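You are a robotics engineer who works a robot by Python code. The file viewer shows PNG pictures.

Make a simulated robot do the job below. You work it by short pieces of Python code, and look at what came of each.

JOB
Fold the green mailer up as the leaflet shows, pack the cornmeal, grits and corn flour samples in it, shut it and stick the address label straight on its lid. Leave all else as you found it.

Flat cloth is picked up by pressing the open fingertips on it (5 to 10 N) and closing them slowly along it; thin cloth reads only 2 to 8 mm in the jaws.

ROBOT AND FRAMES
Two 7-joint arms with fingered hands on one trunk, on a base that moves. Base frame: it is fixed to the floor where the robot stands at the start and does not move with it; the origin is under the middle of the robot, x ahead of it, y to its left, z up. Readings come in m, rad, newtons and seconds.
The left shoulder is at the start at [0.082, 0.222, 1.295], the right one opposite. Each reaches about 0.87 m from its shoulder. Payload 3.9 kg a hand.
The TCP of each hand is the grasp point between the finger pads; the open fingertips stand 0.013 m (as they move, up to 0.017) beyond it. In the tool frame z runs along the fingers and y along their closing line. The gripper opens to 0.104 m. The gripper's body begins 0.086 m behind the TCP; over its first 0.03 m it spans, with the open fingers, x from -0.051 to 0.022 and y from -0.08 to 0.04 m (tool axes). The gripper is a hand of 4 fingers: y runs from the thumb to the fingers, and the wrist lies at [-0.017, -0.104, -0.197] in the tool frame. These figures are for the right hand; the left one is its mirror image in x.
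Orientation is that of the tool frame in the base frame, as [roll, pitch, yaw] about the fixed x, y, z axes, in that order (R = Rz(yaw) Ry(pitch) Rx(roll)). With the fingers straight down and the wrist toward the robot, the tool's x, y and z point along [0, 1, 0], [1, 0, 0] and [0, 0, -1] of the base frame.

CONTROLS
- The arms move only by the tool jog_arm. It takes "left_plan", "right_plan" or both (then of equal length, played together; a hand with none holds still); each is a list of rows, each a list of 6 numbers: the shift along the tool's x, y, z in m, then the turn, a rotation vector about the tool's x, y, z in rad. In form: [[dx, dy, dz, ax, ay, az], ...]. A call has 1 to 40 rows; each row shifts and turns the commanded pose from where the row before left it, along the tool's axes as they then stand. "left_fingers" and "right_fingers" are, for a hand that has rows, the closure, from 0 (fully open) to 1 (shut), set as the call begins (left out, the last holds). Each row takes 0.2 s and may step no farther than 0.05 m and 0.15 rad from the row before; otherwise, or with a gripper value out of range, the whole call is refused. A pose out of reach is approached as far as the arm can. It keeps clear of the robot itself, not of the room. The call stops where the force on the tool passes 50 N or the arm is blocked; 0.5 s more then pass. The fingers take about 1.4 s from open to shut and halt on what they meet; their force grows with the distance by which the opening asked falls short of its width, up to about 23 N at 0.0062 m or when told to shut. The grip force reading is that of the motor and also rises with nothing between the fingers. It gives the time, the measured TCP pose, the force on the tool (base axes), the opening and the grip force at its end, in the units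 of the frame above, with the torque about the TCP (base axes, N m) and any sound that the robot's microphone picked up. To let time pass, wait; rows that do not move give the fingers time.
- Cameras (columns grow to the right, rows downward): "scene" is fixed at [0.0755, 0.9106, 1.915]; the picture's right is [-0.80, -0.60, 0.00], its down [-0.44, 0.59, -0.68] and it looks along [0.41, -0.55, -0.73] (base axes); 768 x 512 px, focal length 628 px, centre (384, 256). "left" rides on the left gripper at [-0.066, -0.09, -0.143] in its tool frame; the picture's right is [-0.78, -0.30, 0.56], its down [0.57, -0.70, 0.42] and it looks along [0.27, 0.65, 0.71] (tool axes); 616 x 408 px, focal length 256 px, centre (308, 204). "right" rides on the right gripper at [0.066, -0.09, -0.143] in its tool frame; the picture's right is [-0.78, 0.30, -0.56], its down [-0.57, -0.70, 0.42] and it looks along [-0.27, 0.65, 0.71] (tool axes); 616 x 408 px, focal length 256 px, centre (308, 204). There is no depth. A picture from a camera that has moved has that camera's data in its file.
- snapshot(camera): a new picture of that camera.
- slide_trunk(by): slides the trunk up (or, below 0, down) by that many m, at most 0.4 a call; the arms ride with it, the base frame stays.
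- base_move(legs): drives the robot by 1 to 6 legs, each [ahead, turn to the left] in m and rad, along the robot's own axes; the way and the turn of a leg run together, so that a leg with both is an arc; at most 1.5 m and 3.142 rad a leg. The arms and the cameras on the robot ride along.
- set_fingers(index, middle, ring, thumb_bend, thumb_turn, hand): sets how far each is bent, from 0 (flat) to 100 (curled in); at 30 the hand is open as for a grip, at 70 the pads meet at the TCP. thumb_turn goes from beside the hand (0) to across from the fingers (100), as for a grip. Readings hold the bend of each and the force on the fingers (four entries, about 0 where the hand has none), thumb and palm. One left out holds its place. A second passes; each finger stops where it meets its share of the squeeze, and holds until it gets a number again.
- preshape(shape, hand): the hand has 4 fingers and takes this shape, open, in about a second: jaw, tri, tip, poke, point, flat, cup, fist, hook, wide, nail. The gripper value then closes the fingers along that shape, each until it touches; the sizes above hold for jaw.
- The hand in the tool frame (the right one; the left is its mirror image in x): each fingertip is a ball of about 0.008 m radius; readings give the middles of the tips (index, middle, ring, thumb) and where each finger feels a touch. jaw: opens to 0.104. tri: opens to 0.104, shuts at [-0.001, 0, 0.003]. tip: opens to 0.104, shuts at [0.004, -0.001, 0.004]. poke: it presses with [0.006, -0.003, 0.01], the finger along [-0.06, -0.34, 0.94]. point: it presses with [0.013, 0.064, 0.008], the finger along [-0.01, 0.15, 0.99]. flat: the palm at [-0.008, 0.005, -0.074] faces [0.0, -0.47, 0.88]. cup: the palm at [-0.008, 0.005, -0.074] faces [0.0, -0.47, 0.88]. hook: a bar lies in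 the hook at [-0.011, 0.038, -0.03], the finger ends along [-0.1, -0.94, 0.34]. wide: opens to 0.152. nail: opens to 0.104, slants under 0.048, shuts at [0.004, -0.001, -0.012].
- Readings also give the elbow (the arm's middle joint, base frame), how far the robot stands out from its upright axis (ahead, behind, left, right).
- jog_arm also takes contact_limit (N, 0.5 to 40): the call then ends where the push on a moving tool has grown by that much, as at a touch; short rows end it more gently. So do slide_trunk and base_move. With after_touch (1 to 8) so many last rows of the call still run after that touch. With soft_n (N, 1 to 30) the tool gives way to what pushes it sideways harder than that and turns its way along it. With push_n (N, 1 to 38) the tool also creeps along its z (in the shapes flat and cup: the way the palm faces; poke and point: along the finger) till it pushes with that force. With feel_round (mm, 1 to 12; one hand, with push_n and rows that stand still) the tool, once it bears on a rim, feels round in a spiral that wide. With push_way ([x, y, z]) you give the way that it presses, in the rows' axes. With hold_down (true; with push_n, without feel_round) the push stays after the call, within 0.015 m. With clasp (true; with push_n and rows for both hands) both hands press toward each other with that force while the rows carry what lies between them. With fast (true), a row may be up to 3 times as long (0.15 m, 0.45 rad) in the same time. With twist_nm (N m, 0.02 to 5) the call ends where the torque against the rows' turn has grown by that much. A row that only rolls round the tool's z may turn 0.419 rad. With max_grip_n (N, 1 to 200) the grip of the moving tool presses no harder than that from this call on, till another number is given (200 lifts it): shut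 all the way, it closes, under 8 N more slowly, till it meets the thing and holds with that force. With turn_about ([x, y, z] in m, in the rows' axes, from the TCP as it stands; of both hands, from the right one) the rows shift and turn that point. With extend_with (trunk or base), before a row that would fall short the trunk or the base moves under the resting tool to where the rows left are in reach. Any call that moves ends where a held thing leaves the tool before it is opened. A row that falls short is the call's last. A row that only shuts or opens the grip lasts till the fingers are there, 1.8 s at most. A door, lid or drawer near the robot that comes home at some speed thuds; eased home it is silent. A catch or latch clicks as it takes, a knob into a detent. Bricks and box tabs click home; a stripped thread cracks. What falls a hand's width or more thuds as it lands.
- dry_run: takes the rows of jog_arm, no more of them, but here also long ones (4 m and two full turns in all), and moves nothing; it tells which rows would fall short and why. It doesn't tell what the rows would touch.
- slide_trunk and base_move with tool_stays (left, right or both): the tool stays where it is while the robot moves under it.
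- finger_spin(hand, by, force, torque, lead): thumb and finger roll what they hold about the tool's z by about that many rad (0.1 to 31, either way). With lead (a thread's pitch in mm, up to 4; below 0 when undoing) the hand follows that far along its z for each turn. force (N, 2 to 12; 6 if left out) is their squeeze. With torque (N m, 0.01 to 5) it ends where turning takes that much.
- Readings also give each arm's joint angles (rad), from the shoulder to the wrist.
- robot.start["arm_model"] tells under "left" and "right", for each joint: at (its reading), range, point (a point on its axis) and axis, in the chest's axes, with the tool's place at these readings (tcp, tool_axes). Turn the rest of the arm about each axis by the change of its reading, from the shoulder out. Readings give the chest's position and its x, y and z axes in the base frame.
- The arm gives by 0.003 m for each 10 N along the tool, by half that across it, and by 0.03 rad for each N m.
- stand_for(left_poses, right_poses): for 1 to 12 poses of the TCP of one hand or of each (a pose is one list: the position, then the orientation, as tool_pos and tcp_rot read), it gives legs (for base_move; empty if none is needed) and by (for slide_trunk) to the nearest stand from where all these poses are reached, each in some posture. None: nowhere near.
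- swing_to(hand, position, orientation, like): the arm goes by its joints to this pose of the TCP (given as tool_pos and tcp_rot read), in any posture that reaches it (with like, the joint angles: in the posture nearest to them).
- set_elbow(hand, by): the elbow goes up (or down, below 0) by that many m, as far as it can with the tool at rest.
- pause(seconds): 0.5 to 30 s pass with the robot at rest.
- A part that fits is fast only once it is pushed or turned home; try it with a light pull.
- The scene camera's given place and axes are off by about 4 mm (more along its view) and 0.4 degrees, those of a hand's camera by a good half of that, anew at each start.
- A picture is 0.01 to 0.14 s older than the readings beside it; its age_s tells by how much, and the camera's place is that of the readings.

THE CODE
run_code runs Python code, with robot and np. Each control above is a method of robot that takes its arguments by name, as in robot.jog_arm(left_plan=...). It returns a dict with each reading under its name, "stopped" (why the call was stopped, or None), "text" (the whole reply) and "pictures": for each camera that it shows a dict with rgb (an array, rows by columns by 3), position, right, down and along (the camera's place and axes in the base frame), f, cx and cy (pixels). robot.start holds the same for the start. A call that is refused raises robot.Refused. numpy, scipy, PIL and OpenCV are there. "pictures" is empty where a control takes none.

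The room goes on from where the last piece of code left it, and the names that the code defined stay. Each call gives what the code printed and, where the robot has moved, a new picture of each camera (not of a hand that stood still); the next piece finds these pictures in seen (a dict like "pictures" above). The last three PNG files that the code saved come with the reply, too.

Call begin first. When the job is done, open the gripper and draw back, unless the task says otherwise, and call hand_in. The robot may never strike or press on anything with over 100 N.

Request:
begin()

```text
The code runs in /workdir/runs/start0.
t: 0.0
left_tool_pos: [0.4926, 0.1126, 1.0767]
left_tcp_rot: [3.142, 0.001, 1.571]
left_wrist_force: [0.7, -0.2, -0.9]
left_wrist_torque: [-0.04, 0.02, 0.01]
left_finger_gap: 0.1039
left_finger_force: 0.0
left_shape: jaw
left_bend: [30.0, 30.0, 30.0, 30.0, 98.0]
left_finger forces: [0.0, 0.1, 0.0, 0.1, 0.0, 0.0]
left_fingertips: [[-0.0119, 0.0587, 0.0026], [0.011, 0.0598, 0.0039], [0.0342, 0.06, -0.0003], [0.0002, -0.0593, 0.0018]]
left_joint angles: [0.613, 0.939, -0.778, 2.396, 0.536, -1.649, 1.232]
left_elbow: [0.2395, 0.4296, 1.1626]
right_tool_pos: [0.4758, -0.3403, 1.1039]
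right_tcp_rot: [3.142, 0.0, 1.57]
right_wrist_force: [-0.2, 0.5, -0.5]
right_wrist_torque: [-0.02, 0.03, 0.01]
right_finger_gap: 0.1037
right_finger_force: 0.0
right_shape: jaw
right_bend: [30.0, 30.0, 30.0, 30.0, 98.0]
right_finger forces: [0.1, 0.0, 0.0, 0.0, 0.0, 0.0]
right_fingertips: [[0.0128, 0.0592, 0.0026], [-0.0108, 0.0604, 0.0039], [-0.0358, 0.0592, 0.0003], [-0.0004, -0.0598, 0.0009]]
right_joint angles: [-0.031, 2.56, -0.454, 2.396, 0.799, -0.15, 1.627]
right_elbow: [0.1056, -0.3922, 1.5263]
trunk travel left (down, up): [-0.744, 0.196]
robot x, y, heading: [0.0015, 0.0007, -0.003]
stands out: [0.57, 0.235, 0.5, 0.466]
chest position: [0.0005, -0.0002, 1.2909]
chest axes: [[1.0, 0.0, -0.0001], [0.0, 1.0, 0.0], [0.0001, 0.0, 1.0]]
at 0 s; pictures: scene, right, left
```

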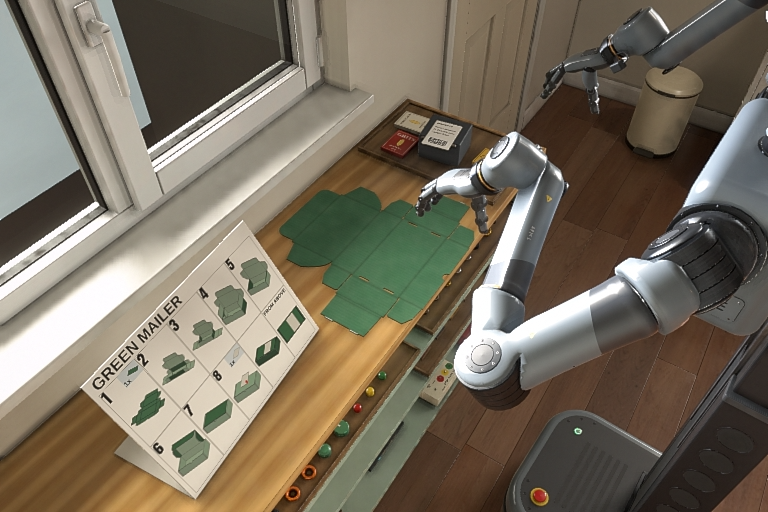

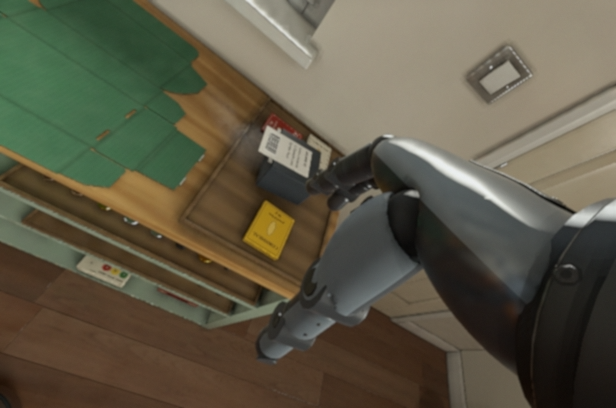

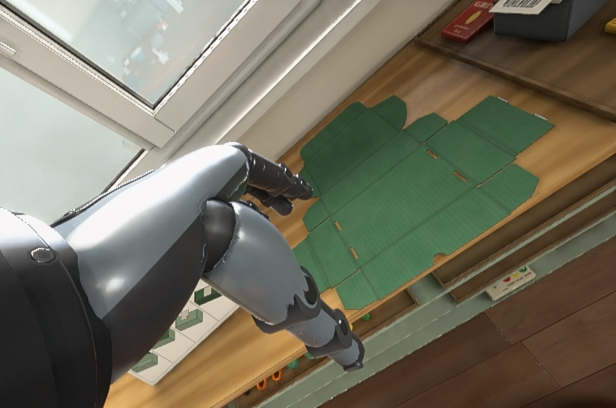

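```python
from PIL import Image
import numpy as np
S=robot.start
print(S.keys())
for k,p in S['pictures'].items():
    print(k,{a:b for a,b in p.items() if a!='rgb'})
def crop(p,box,scale,name):
    im=Image.fromarray(p['rgb'] if isinstance(p,dict) else p).crop(box)
    im=im.resize((int(im.width*scale),int(im.height*scale)),Image.LANCZOS); im.save(name)
crop(S['pictures']['scene'],(70,210,330,510),4,'a.png')
crop(S['pictures']['scene'],(260,80,520,350),4,'b.png')
print(S['arm_model'])
```

```text
dict_keys(['stopped', 'text', 't', 'left_tool_pos', 'left_tcp_rot', 'left_wrist_force', 'left_wrist_torque', 'left_finger_gap', 'left_finger_force', 'left_shape', 'left_bend', 'left_finger forces', 'left_fingertips', 'left_joint angles', 'left_elbow', 'right_tool_pos', 'right_tcp_rot', 'right_wrist_force', 'right_wrist_torque', 'right_finger_gap', 'right_finger_force', 'right_shape', 'right_bend', 'right_finger forces', 'right_fingertips', 'right_joint angles', 'right_elbow', 'trunk travel left (down, up)', 'robot x, y, heading', 'stands out', 'chest position', 'chest axes', 'pictures', 'arm_model'])
scene {'position': array([0.0755, 0.9106, 1.915 ]), 'right': array([-0.8014, -0.5981,  0.    ]), 'down': array([-0.4371,  0.5857, -0.6826]), 'along': array([ 0.4083, -0.5471, -0.7308]), 'f': 627.8, 'cx': 384.0, 'cy': 256.0, 'age_s': 0.08}
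right {'position': array([ 0.3863, -0.2745,  1.2476]), 'right': array([ 0.2957, -0.777 ,  0.5557]), 'down': array([-0.7023, -0.5711, -0.4249]), 'along': array([ 0.6475, -0.2646, -0.7146]), 'f': 256.3, 'cx': 308.0, 'cy': 204.0, 'age_s': 0.081}
left {'position': array([0.4021, 0.0444, 1.2204]), 'right': array([-0.2962, -0.7764, -0.5563]), 'down': array([-0.7016,  0.5721, -0.4249]), 'along': array([ 0.6481,  0.2644, -0.7141]), 'f': 256.3, 'cx': 308.0, 'cy': 204.0, 'age_s': 0.088}
{'left': {'at': [0.61313, 0.93846, -0.77929, 2.39634, 0.53564, -1.64864, 1.23133], 'range': [[-1.15192, 2.96706], [-0.40143, 2.56563], [-2.56563, 2.56563], [0.03491, 2.51327], [-2.86234, 2.86234], [-2.00713, 2.00713], [-3.00197, 3.00197]], 'point': [[0.0698, 0.1536, 0.0001], [0.0816, 0.222, 0.0036], [0.1217, 0.2882, -0.0355], [0.2398, 0.4261, -0.1299], [0.291, 0.3268, -0.1127], [0.3879, 0.1294, -0.0171], [0.421, 0.1294, -0.061]], 'axis': [[0.0, -0.9554, -0.2955], [0.8178, -0.17, 0.5498], [-0.4621, -0.7634, 0.4513], [-0.3307, -0.3239, -0.8864], [-0.2184, 0.94, -0.262], [-0.753, -0.3331, -0.5675], [-0.6019, 0.0, 0.7986]], 'slides': [False, False, False, False, False, False, False], 'tcp': [0.4924, 0.1126, -0.2136], 'tool_axes': [[-0.0002, 1.0, -0.0001], [1.0, 0.0002, 0.0001], [0.0001, -0.0001, -1.0]]}, 'right': {'at': [-0.03124, 2.56005, -0.45344, 2.39599, 0.80006, -0.1508, 1.62665], 'range': [[-1.15192, 2.96706], [-0.40143, 2.56563], [-2.56563, 2.56563], [0.03491, 2.51327], [-2.86234, 2.86234], [-2.00713, 2.00713], [-3.00197, 3.00197]], 'point': [[0.0698, -0.1535, 0.0001], [0.0692, -0.223, 0.0001], [0.0709, -0.2707, 0.0726], [0.1013, -0.393, 0.2337], [0.1853, -0.396, 0.158], [0.3707, -0.3579, 0.0107], [0.4037, -0.3579, -0.0332]], 'axis': [[0.0, -0.9553, 0.2956], [-0.9995, 0.0092, 0.0297], [0.0198, -0.5494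, 0.8353], [0.4595, 0.747, 0.4804], [0.5879, 0.1497, -0.795], [0.7977, 0.0558, 0.6004], [0.6014, -0.0003, -0.799]], 'slides': [False, False, False, False, False, False, False], 'tcp': [0.475, -0.3412, -0.1859], 'tool_axes': [[0.0003, 1.0, -0.0002], [1.0, -0.0003, -0.0006], [-0.0006, -0.0002, -1.0]]}}
at 0 s; pictures: a.png, b.png
```

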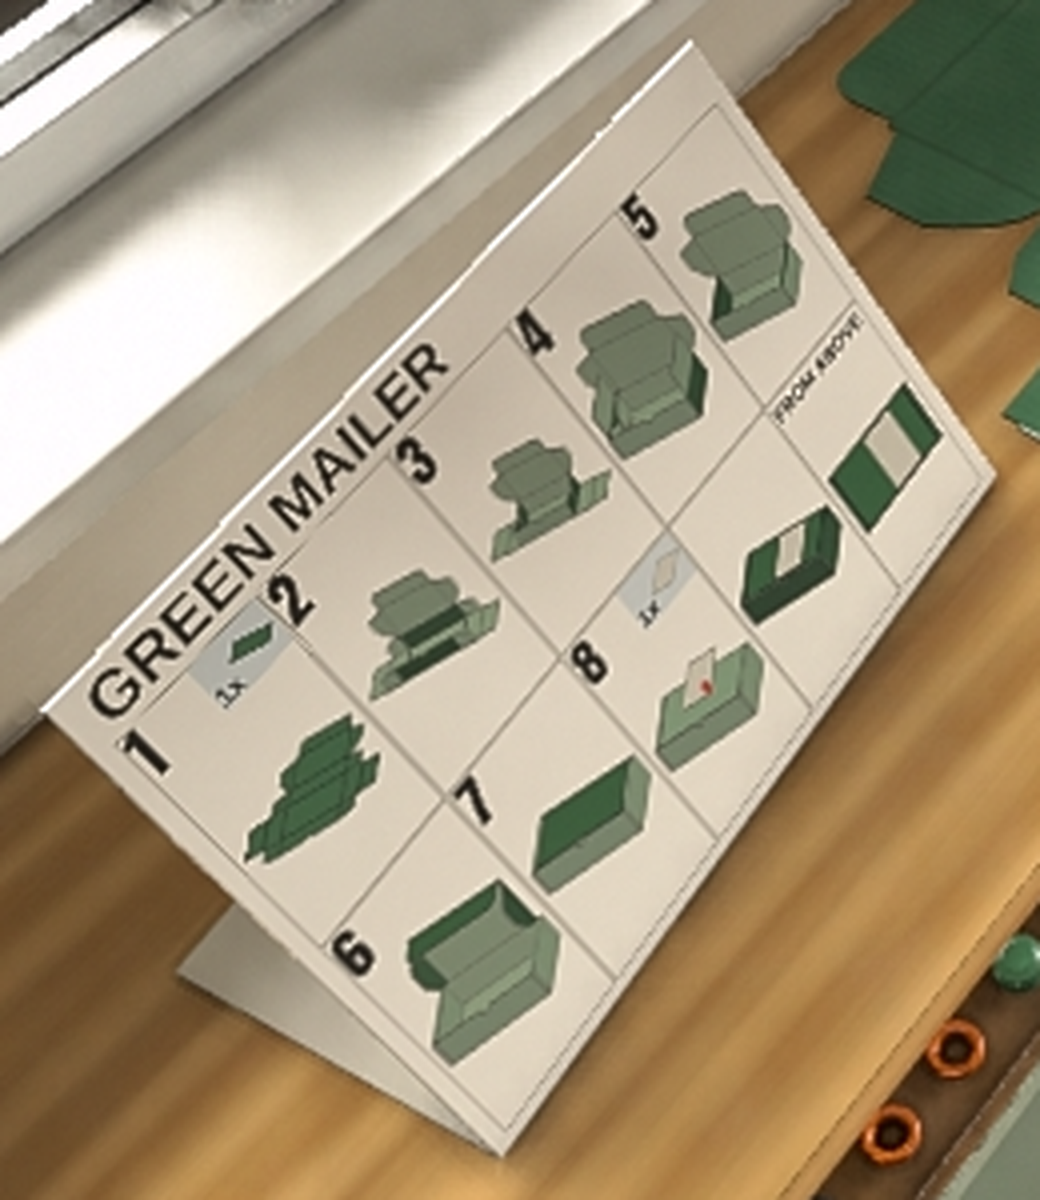

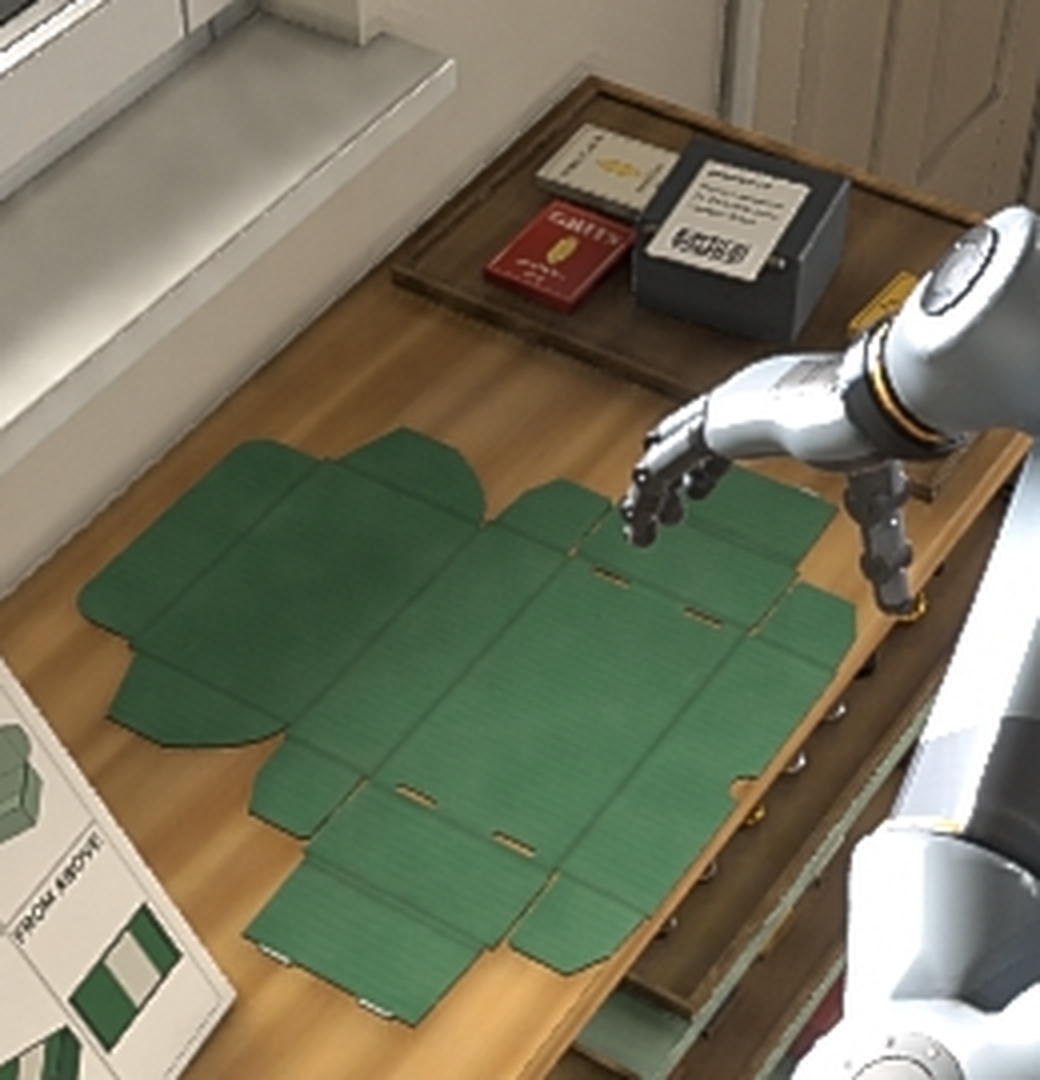

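```python
import cv2
from scipy.spatial.transform import Rotation as Rot
def ray(p,u,v):
    d=np.array(p['along'])+np.array(p['right'])*(u-p['cx'])/p['f']+np.array(p['down'])*(v-p['cy'])/p['f']
    return np.array(p['position'],float),d/np.linalg.norm(d)
def onz(p,u,v,z):
    o,d=ray(p,u,v); return o+d*(z-o[2])/d[2]
def proj(p,X):
    X=np.asarray(X,float)-np.array(p['position'])
    w=X@np.array(p['along'])
    return np.stack([p['cx']+p['f']*(X@np.array(p['right']))/w,p['cy']+p['f']*(X@np.array(p['down']))/w],-1)
def tri(obs):
    A=np.zeros((3,3));b=np.zeros(3)
    for p,u,v in obs:
        o,d=ray(p,u,v);M=np.eye(3)-np.outer(d,d);A+=M;b+=M@o
    X=np.linalg.solve(A,b)
    return X,[np.round(proj(p,X)-[u,v],1) for p,u,v in obs]
def ortho(p,z,xr,yr,res=0.0005,name=None,grid=0.05):
    # image: up=+x, left=+y
    xs=np.arange(xr[1],xr[0],-res); ys=np.arange(yr[1],yr[0],-res)
    X,Y=np.meshgrid(xs,ys,indexing='ij')
    P=np.stack([X,Y,np.full_like(X,z)],-1)
    uv=proj(p,P).astype(np.float32)
    im=cv2.remap(np.ascontiguousarray(p['rgb']),uv[...,0],uv[...,1],cv2.INTER_CUBIC)
    if grid:
        for x in np.arange(np.ceil(xr[0]/grid)*grid,xr[1],grid):
            r=int(round((xr[1]-x)/res)); cv2.line(im,(0,r),(12,r),(255,255,0),1); cv2.putText(im,'%.2f'%x,(14,r+4),0,0.4,(255,255,0),1)
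            for y in np.arange(np.ceil(yr[0]/grid)*grid,yr[1],grid):
                c=int(round((yr[1]-y)/res)); cv2.drawMarker(im,(c,r),(255,255,0),cv2.MARKER_CROSS,5,1)
        for y in np.arange(np.ceil(yr[0]/grid)*grid,yr[1],grid):
            c=int(round((yr[1]-y)/res)); cv2.line(im,(c,0),(c,12),(255,255,0),1); cv2.putText(im,'%.2f'%y,(c-14,24),0,0.4,(255,255,0),1)
    if name: Image.fromarray(im).save(name)
    return im
P0=S['pictures']
crop(P0['left'],(280,60,580,330),4,'a.png')
crop(P0['right'],(0,0,350,300),3.4,'b.png')
print(tri([(P0['scene'],260+415/4,80+797/4),(P0['left'],338,226)]))
print(tri([(P0['scene'],260+513/4,80+845/4),(P0['left'],354,253)]))
print(tri([(P0['scene'],260+611/4,80+577/4),(P0['left'],432,154)]))
print(tri([(P0['scene'],260+703/4,80+617/4),(P0['left'],460,176)]))
print(tri([(P0['scene'],260+836/4,80+511/4),(P0['left'],555,126),(P0['right'],175,190)]))
```

```text
(array([0.6933943 , 0.1608818 , 0.79383947]), [array([0.4, 0.5]), array([-0.4, -0.7])])
(array([0.62411641, 0.15621694, 0.79430366]), [array([0.7, 0.7]), array([-0.7, -1.1])])
(array([ 0.70832412, -0.06182547,  0.79308078]), [array([0.3, 0.4]), array([-0.3, -0.7])])
(array([ 0.64003178, -0.06684198,  0.79287956]), [array([0.6, 0.6]), array([-0.8, -1.2])])
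(array([ 0.62304183, -0.19866372,  0.80128033]), [array([ 0.8, -0.9]), array([-5.5, -0.6]), array([-1.3,  2.7])])
at 0 s; pictures: a.png, b.png
```

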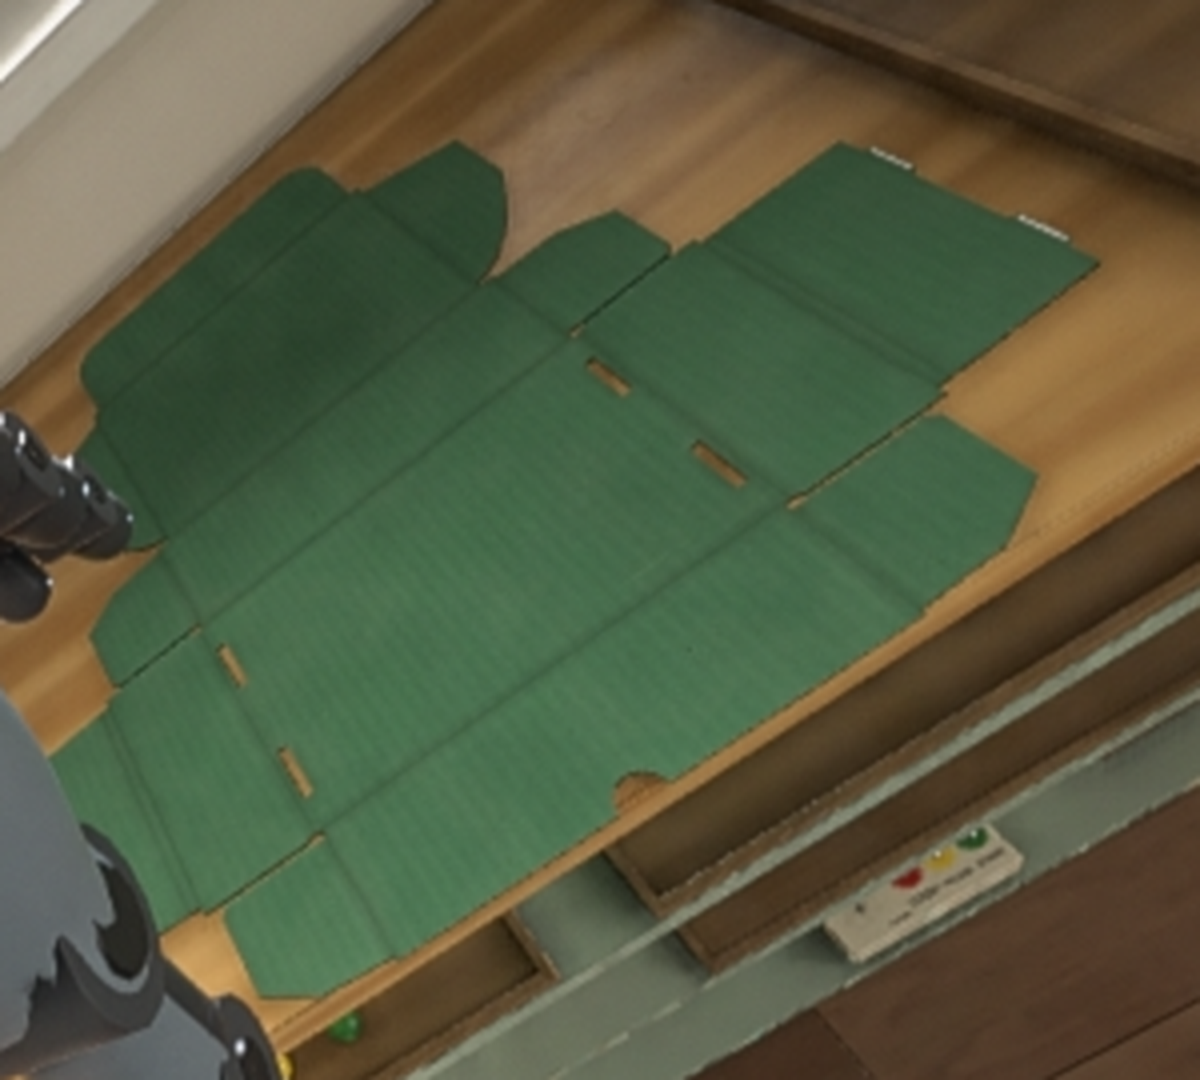

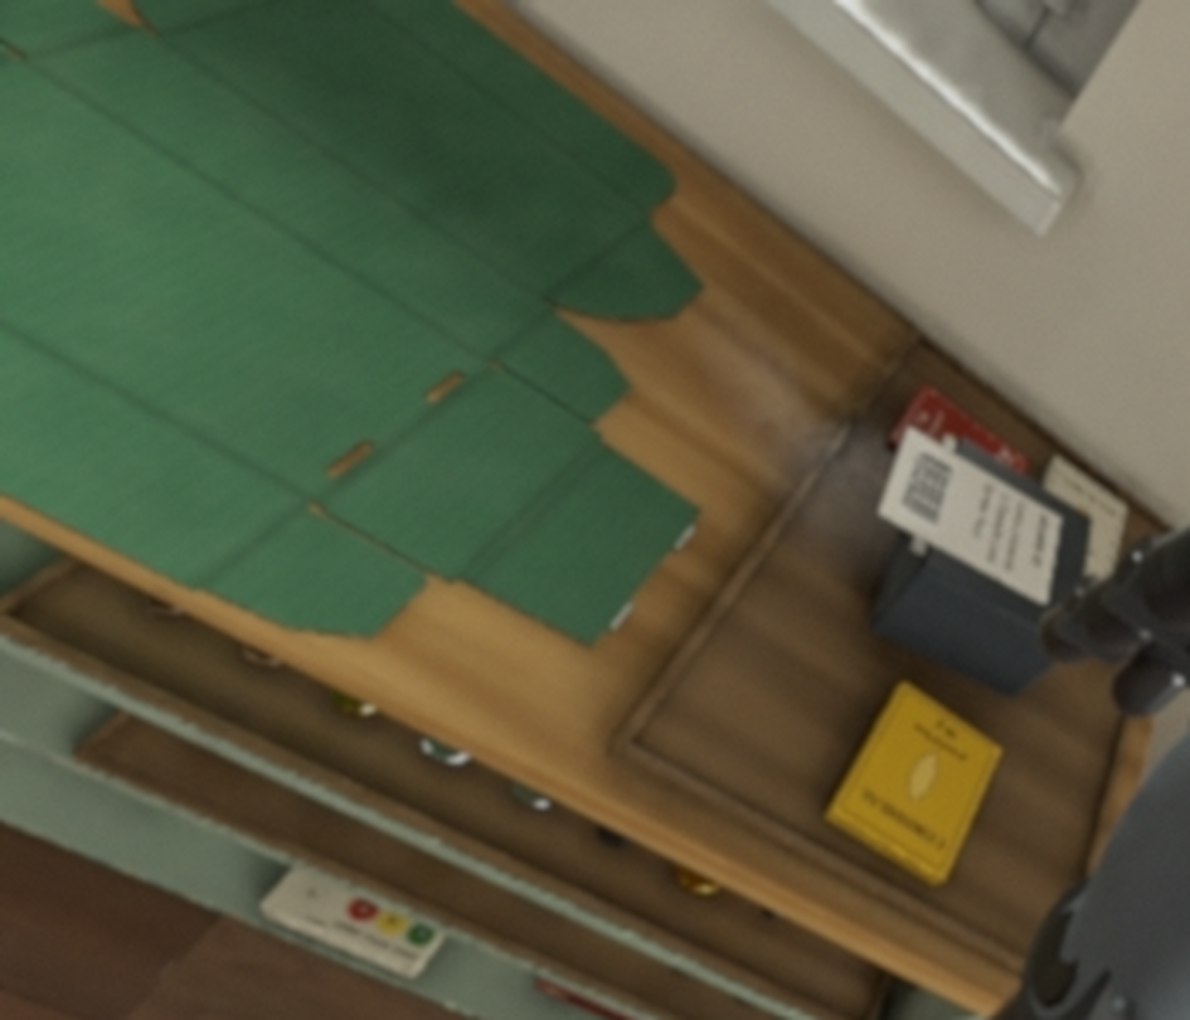

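```python
ortho(P0['scene'],0.793,(0.45,1.05),(-0.55,0.65),0.0008,'a.png');
ortho(P0['left'],0.793,(0.48,1.03),(-0.25,0.35),0.0005,'b.png');
ortho(P0['right'],0.793,(0.48,1.03),(-0.6,0.2),0.0006,'c.png');
```

```text
at 0 s; pictures: a.png, b.png, c.png
```

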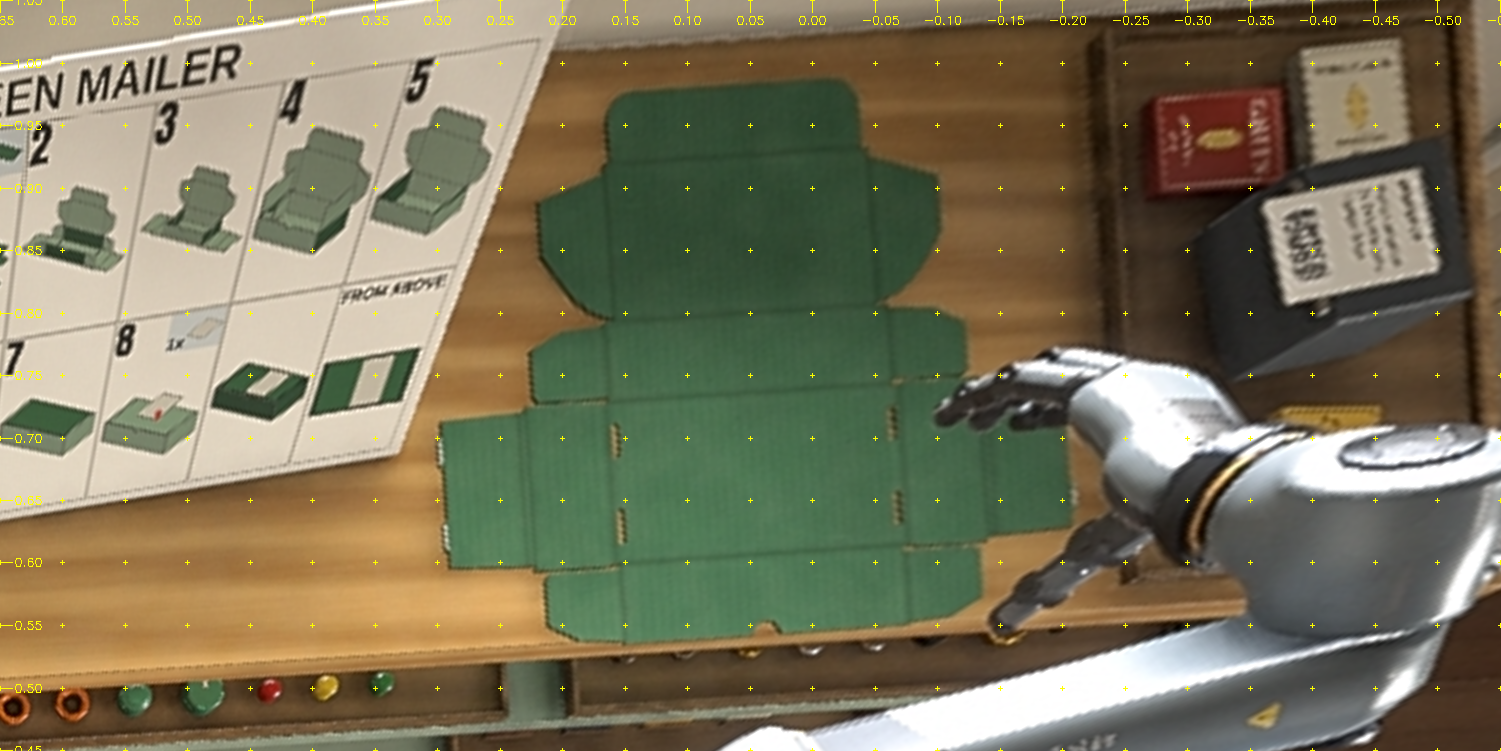

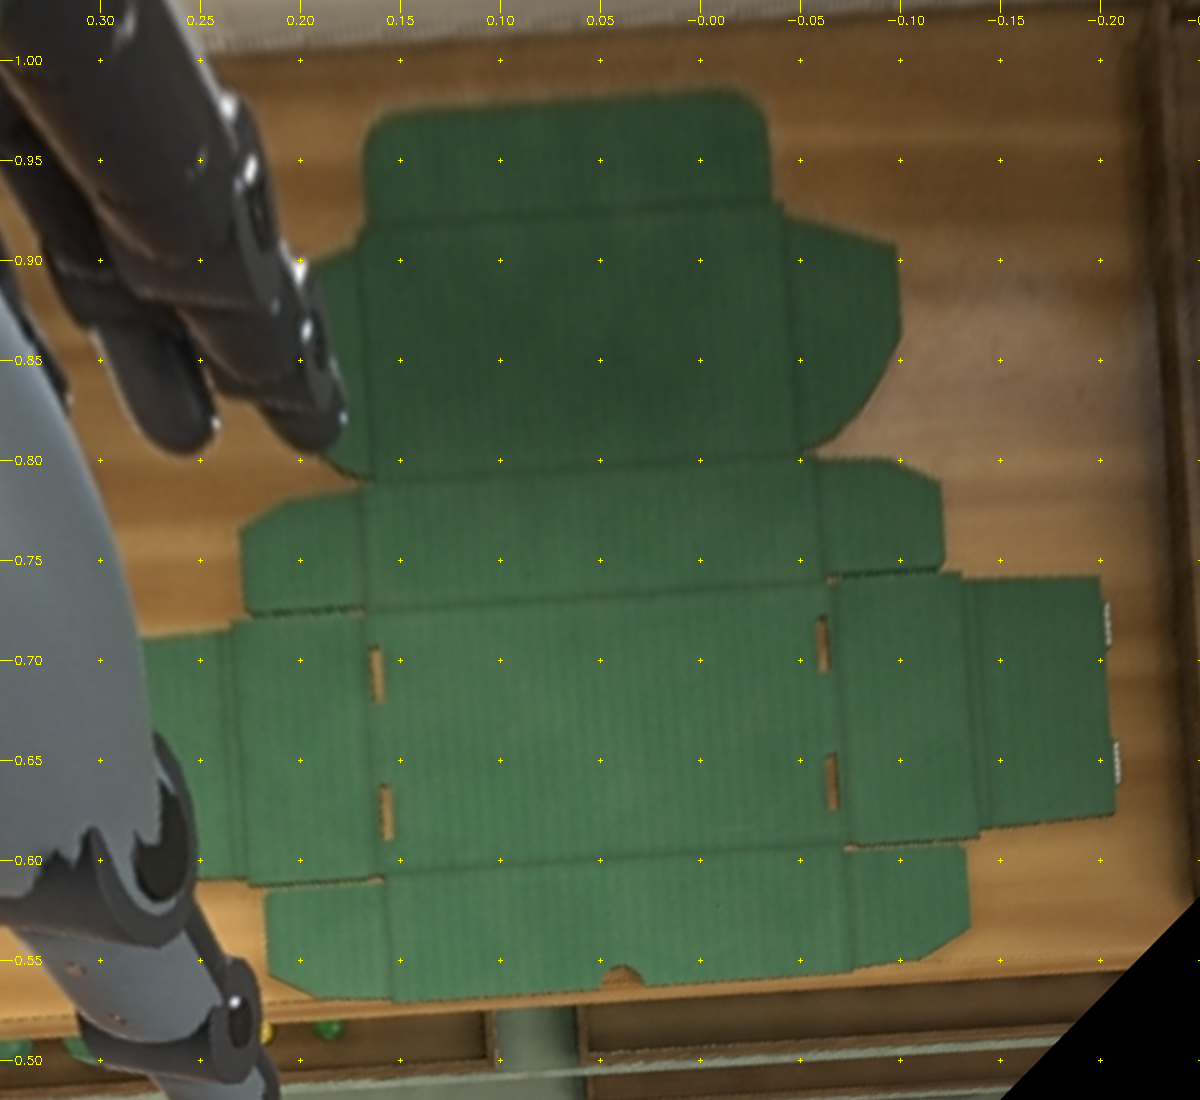

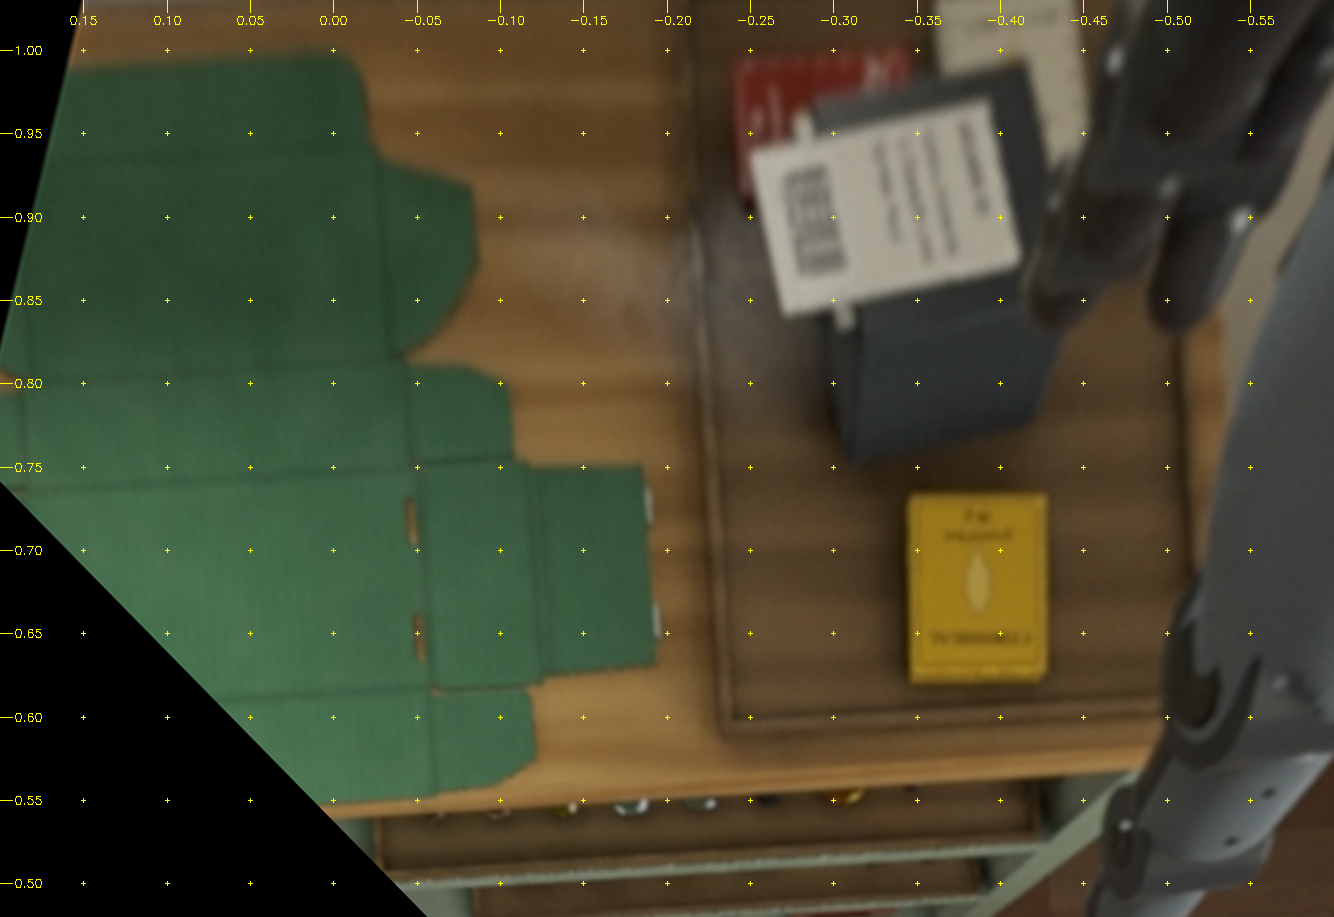

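```python
sc=P0['scene']
A=onz(sc,319,329,0.80);B=onz(sc,195,499,0.80);print(A,B,np.linalg.norm(A-B))
e=(B-A)/np.linalg.norm(B-A)
def onplane(p,u,v,P,n):
    o,d=ray(p,u,v); return o+d*((P-o)@n)/(d@n)
C=onplane(sc,243,220,A,e);D=onplane(sc,80,387,B,e);print(C,D,np.linalg.norm(C-A),np.linalg.norm(D-B))
LEAF=(A,B,C,D)
for z in (0.25,0.3,0.35): print(z,onz(sc,555,412,z),onz(sc,505,490,z),onz(sc,660,450,z))
# table edges, sill
for uv in [(408,98),(372,95),(0,330),(420,310),(300,490)]: print(uv,onz(sc,*uv,0.80))
print(tri([(sc,373,95),(P0['right'],317,52)]))
last=S
def rd(r):
    global last
    last=r; return r
def pose(h,r=None):
    r=r or last
    return np.array(r[h+'_tool_pos'],float),Rot.from_euler('xyz',r[h+'_tcp_rot']).as_matrix()
def eul(R): return Rot.from_matrix(R).as_euler('xyz').tolist()
def rows_to(p0,R0,p1,R1,step=0.03,astep=0.12,n=None):
    rv=Rot.from_matrix(R0.T@R1).as_rotvec()
    if n is None: n=max(1,int(np.ceil(max(np.linalg.norm(p1-p0)/step,np.linalg.norm(rv)/astep))))
    rows=[];R=R0.copy();dR=Rot.from_rotvec(rv/n).as_matrix()
    for i in range(n):
        rows.append(list(R.T@((p1-p0)/n))+list(rv/n)); R=R@dR
    return rows
def brief(r,hands=('left','right')):
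    s='t=%.1f stopped=%s'%(r['t'],r['stopped'])
    for h in hands:
        s+='\n %s p=%s rot=%s F=%s gap=%.4f ff=%s'%(h[0],r[h+'_tool_pos'],r[h+'_tcp_rot'],r[h+'_wrist_force'],r[h+'_finger_gap'],r[h+'_finger forces'])
    extra=[k for k in r if k not in S and k!='pictures']
    for k in extra: s+='\n %s: %s'%(k,r[k])
    print(s)
r=robot.dry_run(left_plan=[[0,0.1,0,0,0,0]]);print(r['text'])
```

```text
[0.68166732 0.33660656 0.8       ] [0.6138047  0.75334004 0.8       ] 0.4222228445318886
[0.83086007 0.36090173 1.0632074 ] [0.76605797 0.7781336  1.05984137] 0.3035240804442065 0.3021809324013974
0.25 [ 0.22602266 -0.13318878  0.25      ] [0.22915289 0.16013975 0.25      ] [-0.06433332 -0.20157436  0.25      ]
0.3 [ 0.22150246 -0.10184377  0.3       ] [0.22453869 0.18267609 0.3       ] [-0.06013412 -0.16817573  0.3       ]
0.35 [ 0.21698226 -0.07049876  0.35      ] [0.21992449 0.20521244 0.35      ] [-0.05593492 -0.1347771   0.35      ]
(408, 98) [ 1.04820738 -0.5202671   0.8       ]
(372, 95) [ 1.15030668 -0.4654704   0.8       ]
(0, 330) [1.23957033 0.75635216 0.8       ]
(420, 310) [0.53412956 0.16066332 0.8       ]
(300, 490) [0.47455304 0.62906663 0.8       ]
(array([ 0.97470171, -0.24419623,  0.99372903]), [array([-0.2, -4.4]), array([-4.7,  2.8])])
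every row is in reach
left fingertips at the last pose, as now bent (base frame): [[0.652, 0.101, 1.074], [0.653, 0.124, 1.073], [0.653, 0.148, 1.077], [0.533, 0.113, 1.076]]
at 0 s; pictures: scene
```

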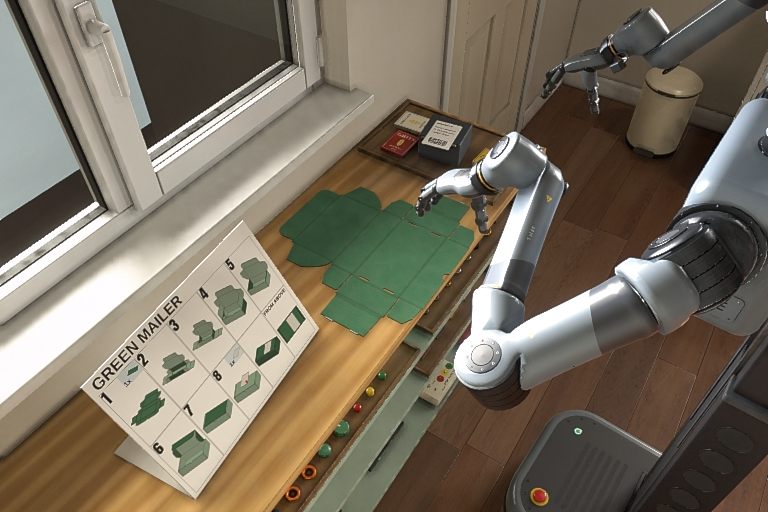

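```python
RD=np.array([[0,1,0],[1,0,0],[0,0,-1.]])
def Rz(a): return Rot.from_euler('z',a,degrees=True).as_matrix()
def Ry(a): return Rot.from_euler('y',a,degrees=True).as_matrix()
def Rx(a): return Rot.from_euler('x',a,degrees=True).as_matrix()
CAM={'left':np.array([-0.066,-0.09,-0.143]),'right':np.array([0.066,-0.09,-0.143])}
def move(h,p=None,R=None,step=0.03,astep=0.12,show=True,dry=False,**kw):
    p0,R0=pose(h)
    p=p0 if p is None else np.array(p,float); R=R0 if R is None else R
    rows=rows_to(p0,R0,p,R,step,astep)
    if dry:
        print(robot.dry_run(**{h+'_plan':rows})['text']); return
    r=rd(robot.jog_arm(**{h+'_plan':rows},**kw))
    if show: brief(r,(h,))
    return r
cen=(A+B+C+D)/4; n=np.cross(B-A,C-A); n/=np.linalg.norm(n); n=-n if n[0]>0 else n
print(cen,n)
R=Rz(35)@Ry(-15)@RD
cp=cen+n*0.28+np.array([0,0,0.02])
p=cp-R@CAM['left']; print(p, (p+R@[0,0.06,0]-cen)@n)
move('left',p,R,dry=True)
```

```text
[0.72309752 0.55724548 0.93076219] [-0.85589722 -0.13937788  0.49800979]
[0.5471196  0.64337533 0.97537126] 0.1232974288881649
every row is in reach
left fingertips at the last pose, as now bent (base frame): [[0.601, 0.667, 0.989], [0.589, 0.686, 0.988], [0.575, 0.705, 0.992], [0.5, 0.61, 0.96]]
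at 0 s; pictures: scene
```

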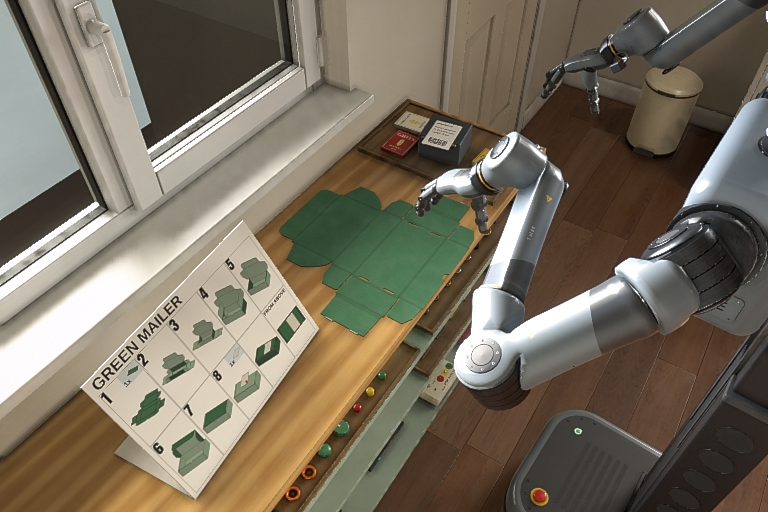

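```python
p=p-n*0.04+np.array([0,0.02,0])
rd(robot.preshape(shape='fist',hand='left'))
r=move('left',p,R)
print(r['text'])
def leafview(pic,name,u0=-0.02,u1=0.44,v0=-0.02,v1=0.32,res=0.00035):
    eu=(A-B)/np.linalg.norm(A-B); ev=(B-D)/np.linalg.norm(B-D)
    U,V=np.meshgrid(np.arange(u0,u1,res),np.arange(v0,v1,res))
    Pn=D+U[...,None]*eu+V[...,None]*ev
    uv=proj(pic,Pn).astype(np.float32)
    Image.fromarray(cv2.remap(np.ascontiguousarray(pic['rgb']),uv[...,0],uv[...,1],cv2.INTER_LANCZOS4)).save(name)
def snap(c): return robot.snapshot(camera=c)['pictures'][c]
leafview(snap('left'),'a.png')
```

```text
t=6.2 stopped=None
 l p=[0.5811, 0.6699, 0.9553] rot=[2.876, 0.001, 2.183] F=[-0.3, 0.4, 0.2] gap=0.0000 ff=[0.0, 0.0, 0.0, 0.0, 0.0, 0.0]
 left joints allow a turn about the tool's z of: [0.349, -1.745]
t: 6.2
left_tool_pos: [0.5811, 0.6699, 0.9553]
left_tcp_rot: [2.876, 0.001, 2.183]
left_wrist_force: [-0.3, 0.4, 0.2]
left_wrist_torque: [0.01, 0.01, -0.02]
left_finger_gap: 0.0
left_finger_force: 0.0
left_shape: fist
left_bend: [99.0, 100.0, 100.0, 85.0, 84.0]
left_finger forces: [0.0, 0.0, 0.0, 0.0, 0.0, 0.0]
left_fingertips: [[-0.0076, -0.0046, -0.0547], [0.011, -0.0064, -0.056], [0.0309, -0.0101, -0.0622], [-0.0211, 0.0163, -0.0175]]
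left_joint angles: [0.112, 1.216, -0.339, 1.309, 0.497, -0.574, 1.021]
left_elbow: [0.1193, 0.4904, 1.1832]
right_tool_pos: [0.4758, -0.3404, 1.1038]
right_tcp_rot: [3.142, 0.0, 1.57]
right_wrist_force: [0.3, 0.8, -0.1]
right_wrist_torque: [0.0, 0.03, 0.01]
right_finger_gap: 0.1037
right_finger_force: 0.1
right_shape: jaw
right_bend: [30.0, 30.0, 30.0, 30.0, 98.0]
right_finger forces: [0.0, 0.0, 0.0, 0.0, 0.0, 0.1]
right_fingertips: [[0.0128, 0.0592, 0.0026], [-0.0108, 0.0604, 0.0039], [-0.0358, 0.0592, 0.0003], [-0.0004, -0.0598, 0.0009]]
right_joint angles: [-0.03, 2.569, -0.454, 2.396, 0.805, -0.145, 1.627]
right_elbow: [0.1003, -0.3902, 1.5245]
left joints allow a turn about the tool's z of: [0.349, -1.745]
trunk travel left (down, up): [-0.744, 0.196]
robot x, y, heading: [0.0015, 0.0007, -0.003]
stands out: [0.616, 0.235, 0.715, 0.464]
chest position: [0.0011, 0.0003, 1.289]
chest axes: [[1.0, 0.0, 0.0], [0.0, 1.0, 0.0001], [0.0, -0.0001, 1.0]]
at 6 s; pictures: scene, left, a.png
```

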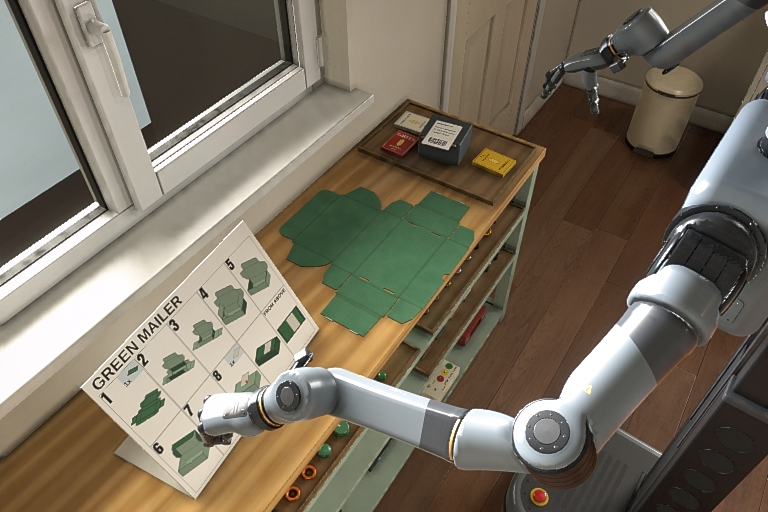

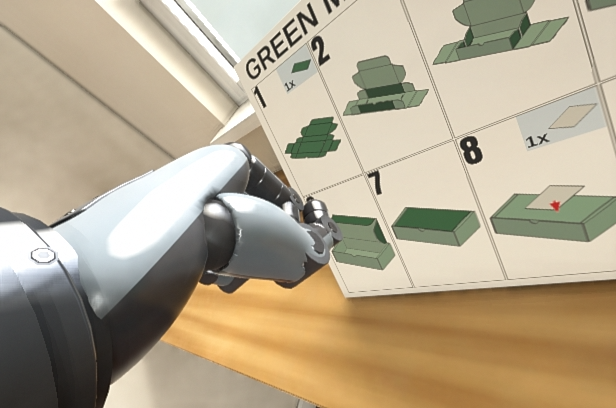

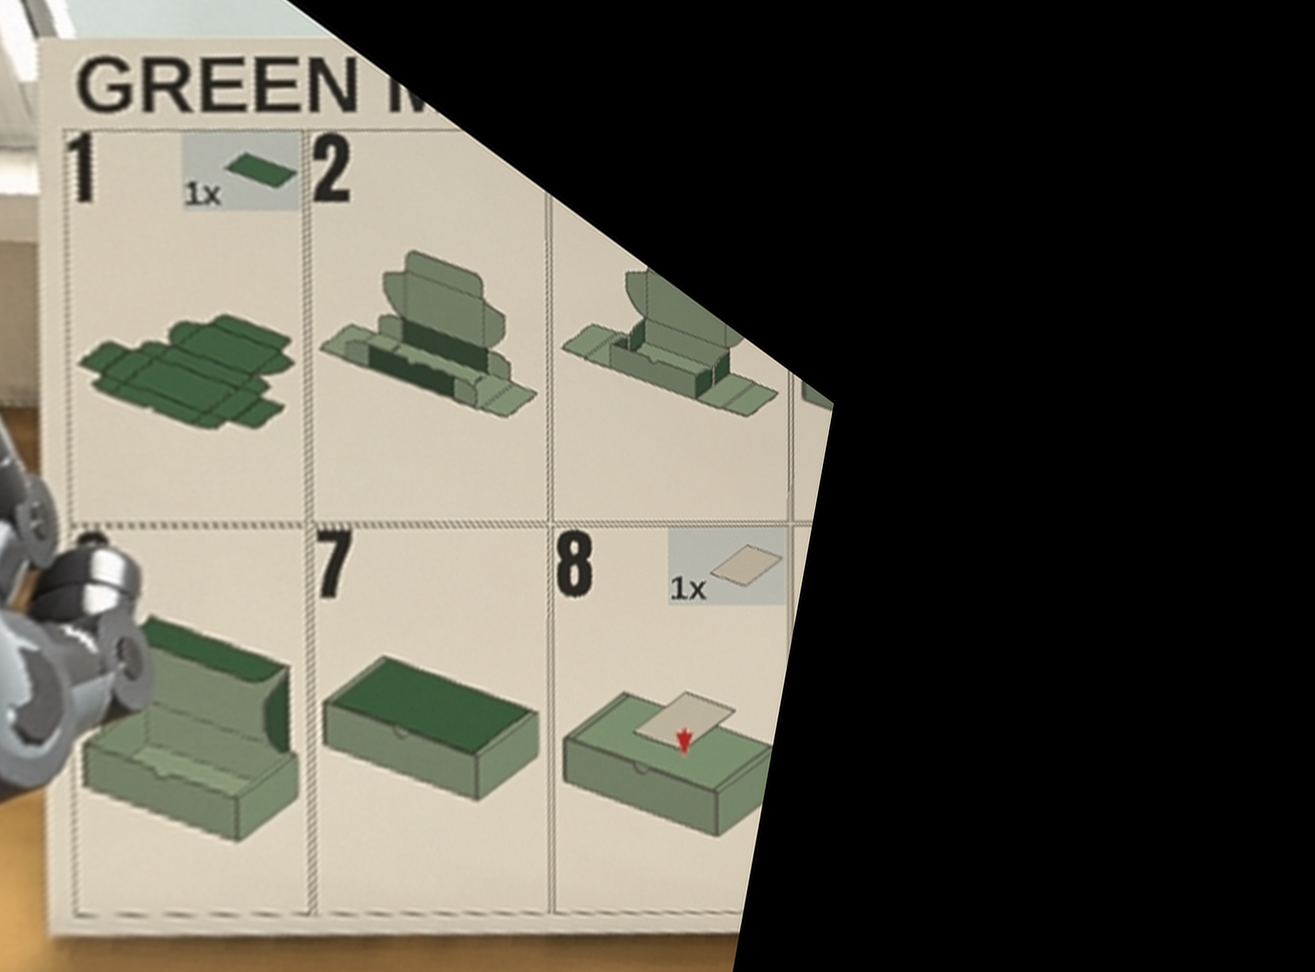

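```python
eu=(A-B)/np.linalg.norm(A-B); ev=(B-D)/np.linalg.norm(B-D)
p2=p+eu*0.2-ev*0.05+n*0.0
r=move('left',p2,R)
leafview(snap('left'),'a.png',u0=0.14,res=0.00028)
ortho(snap('scene'),0.80,(0.45,1.05),(-0.55,0.45),0.0008,'b.png');
```

```text
t=8.2 stopped=None
 l p=[0.6382, 0.4742, 1.0001] rot=[2.882, 0.0, 2.182] F=[-0.8, 0.3, -0.5] gap=0.0000 ff=[0.0, 0.0, 0.0, 0.0, 0.0, 0.0]
 left joints allow a turn about the tool's z of: [0.873, -2.269]
at 8 s; pictures: scene, left, a.png, b.png
```

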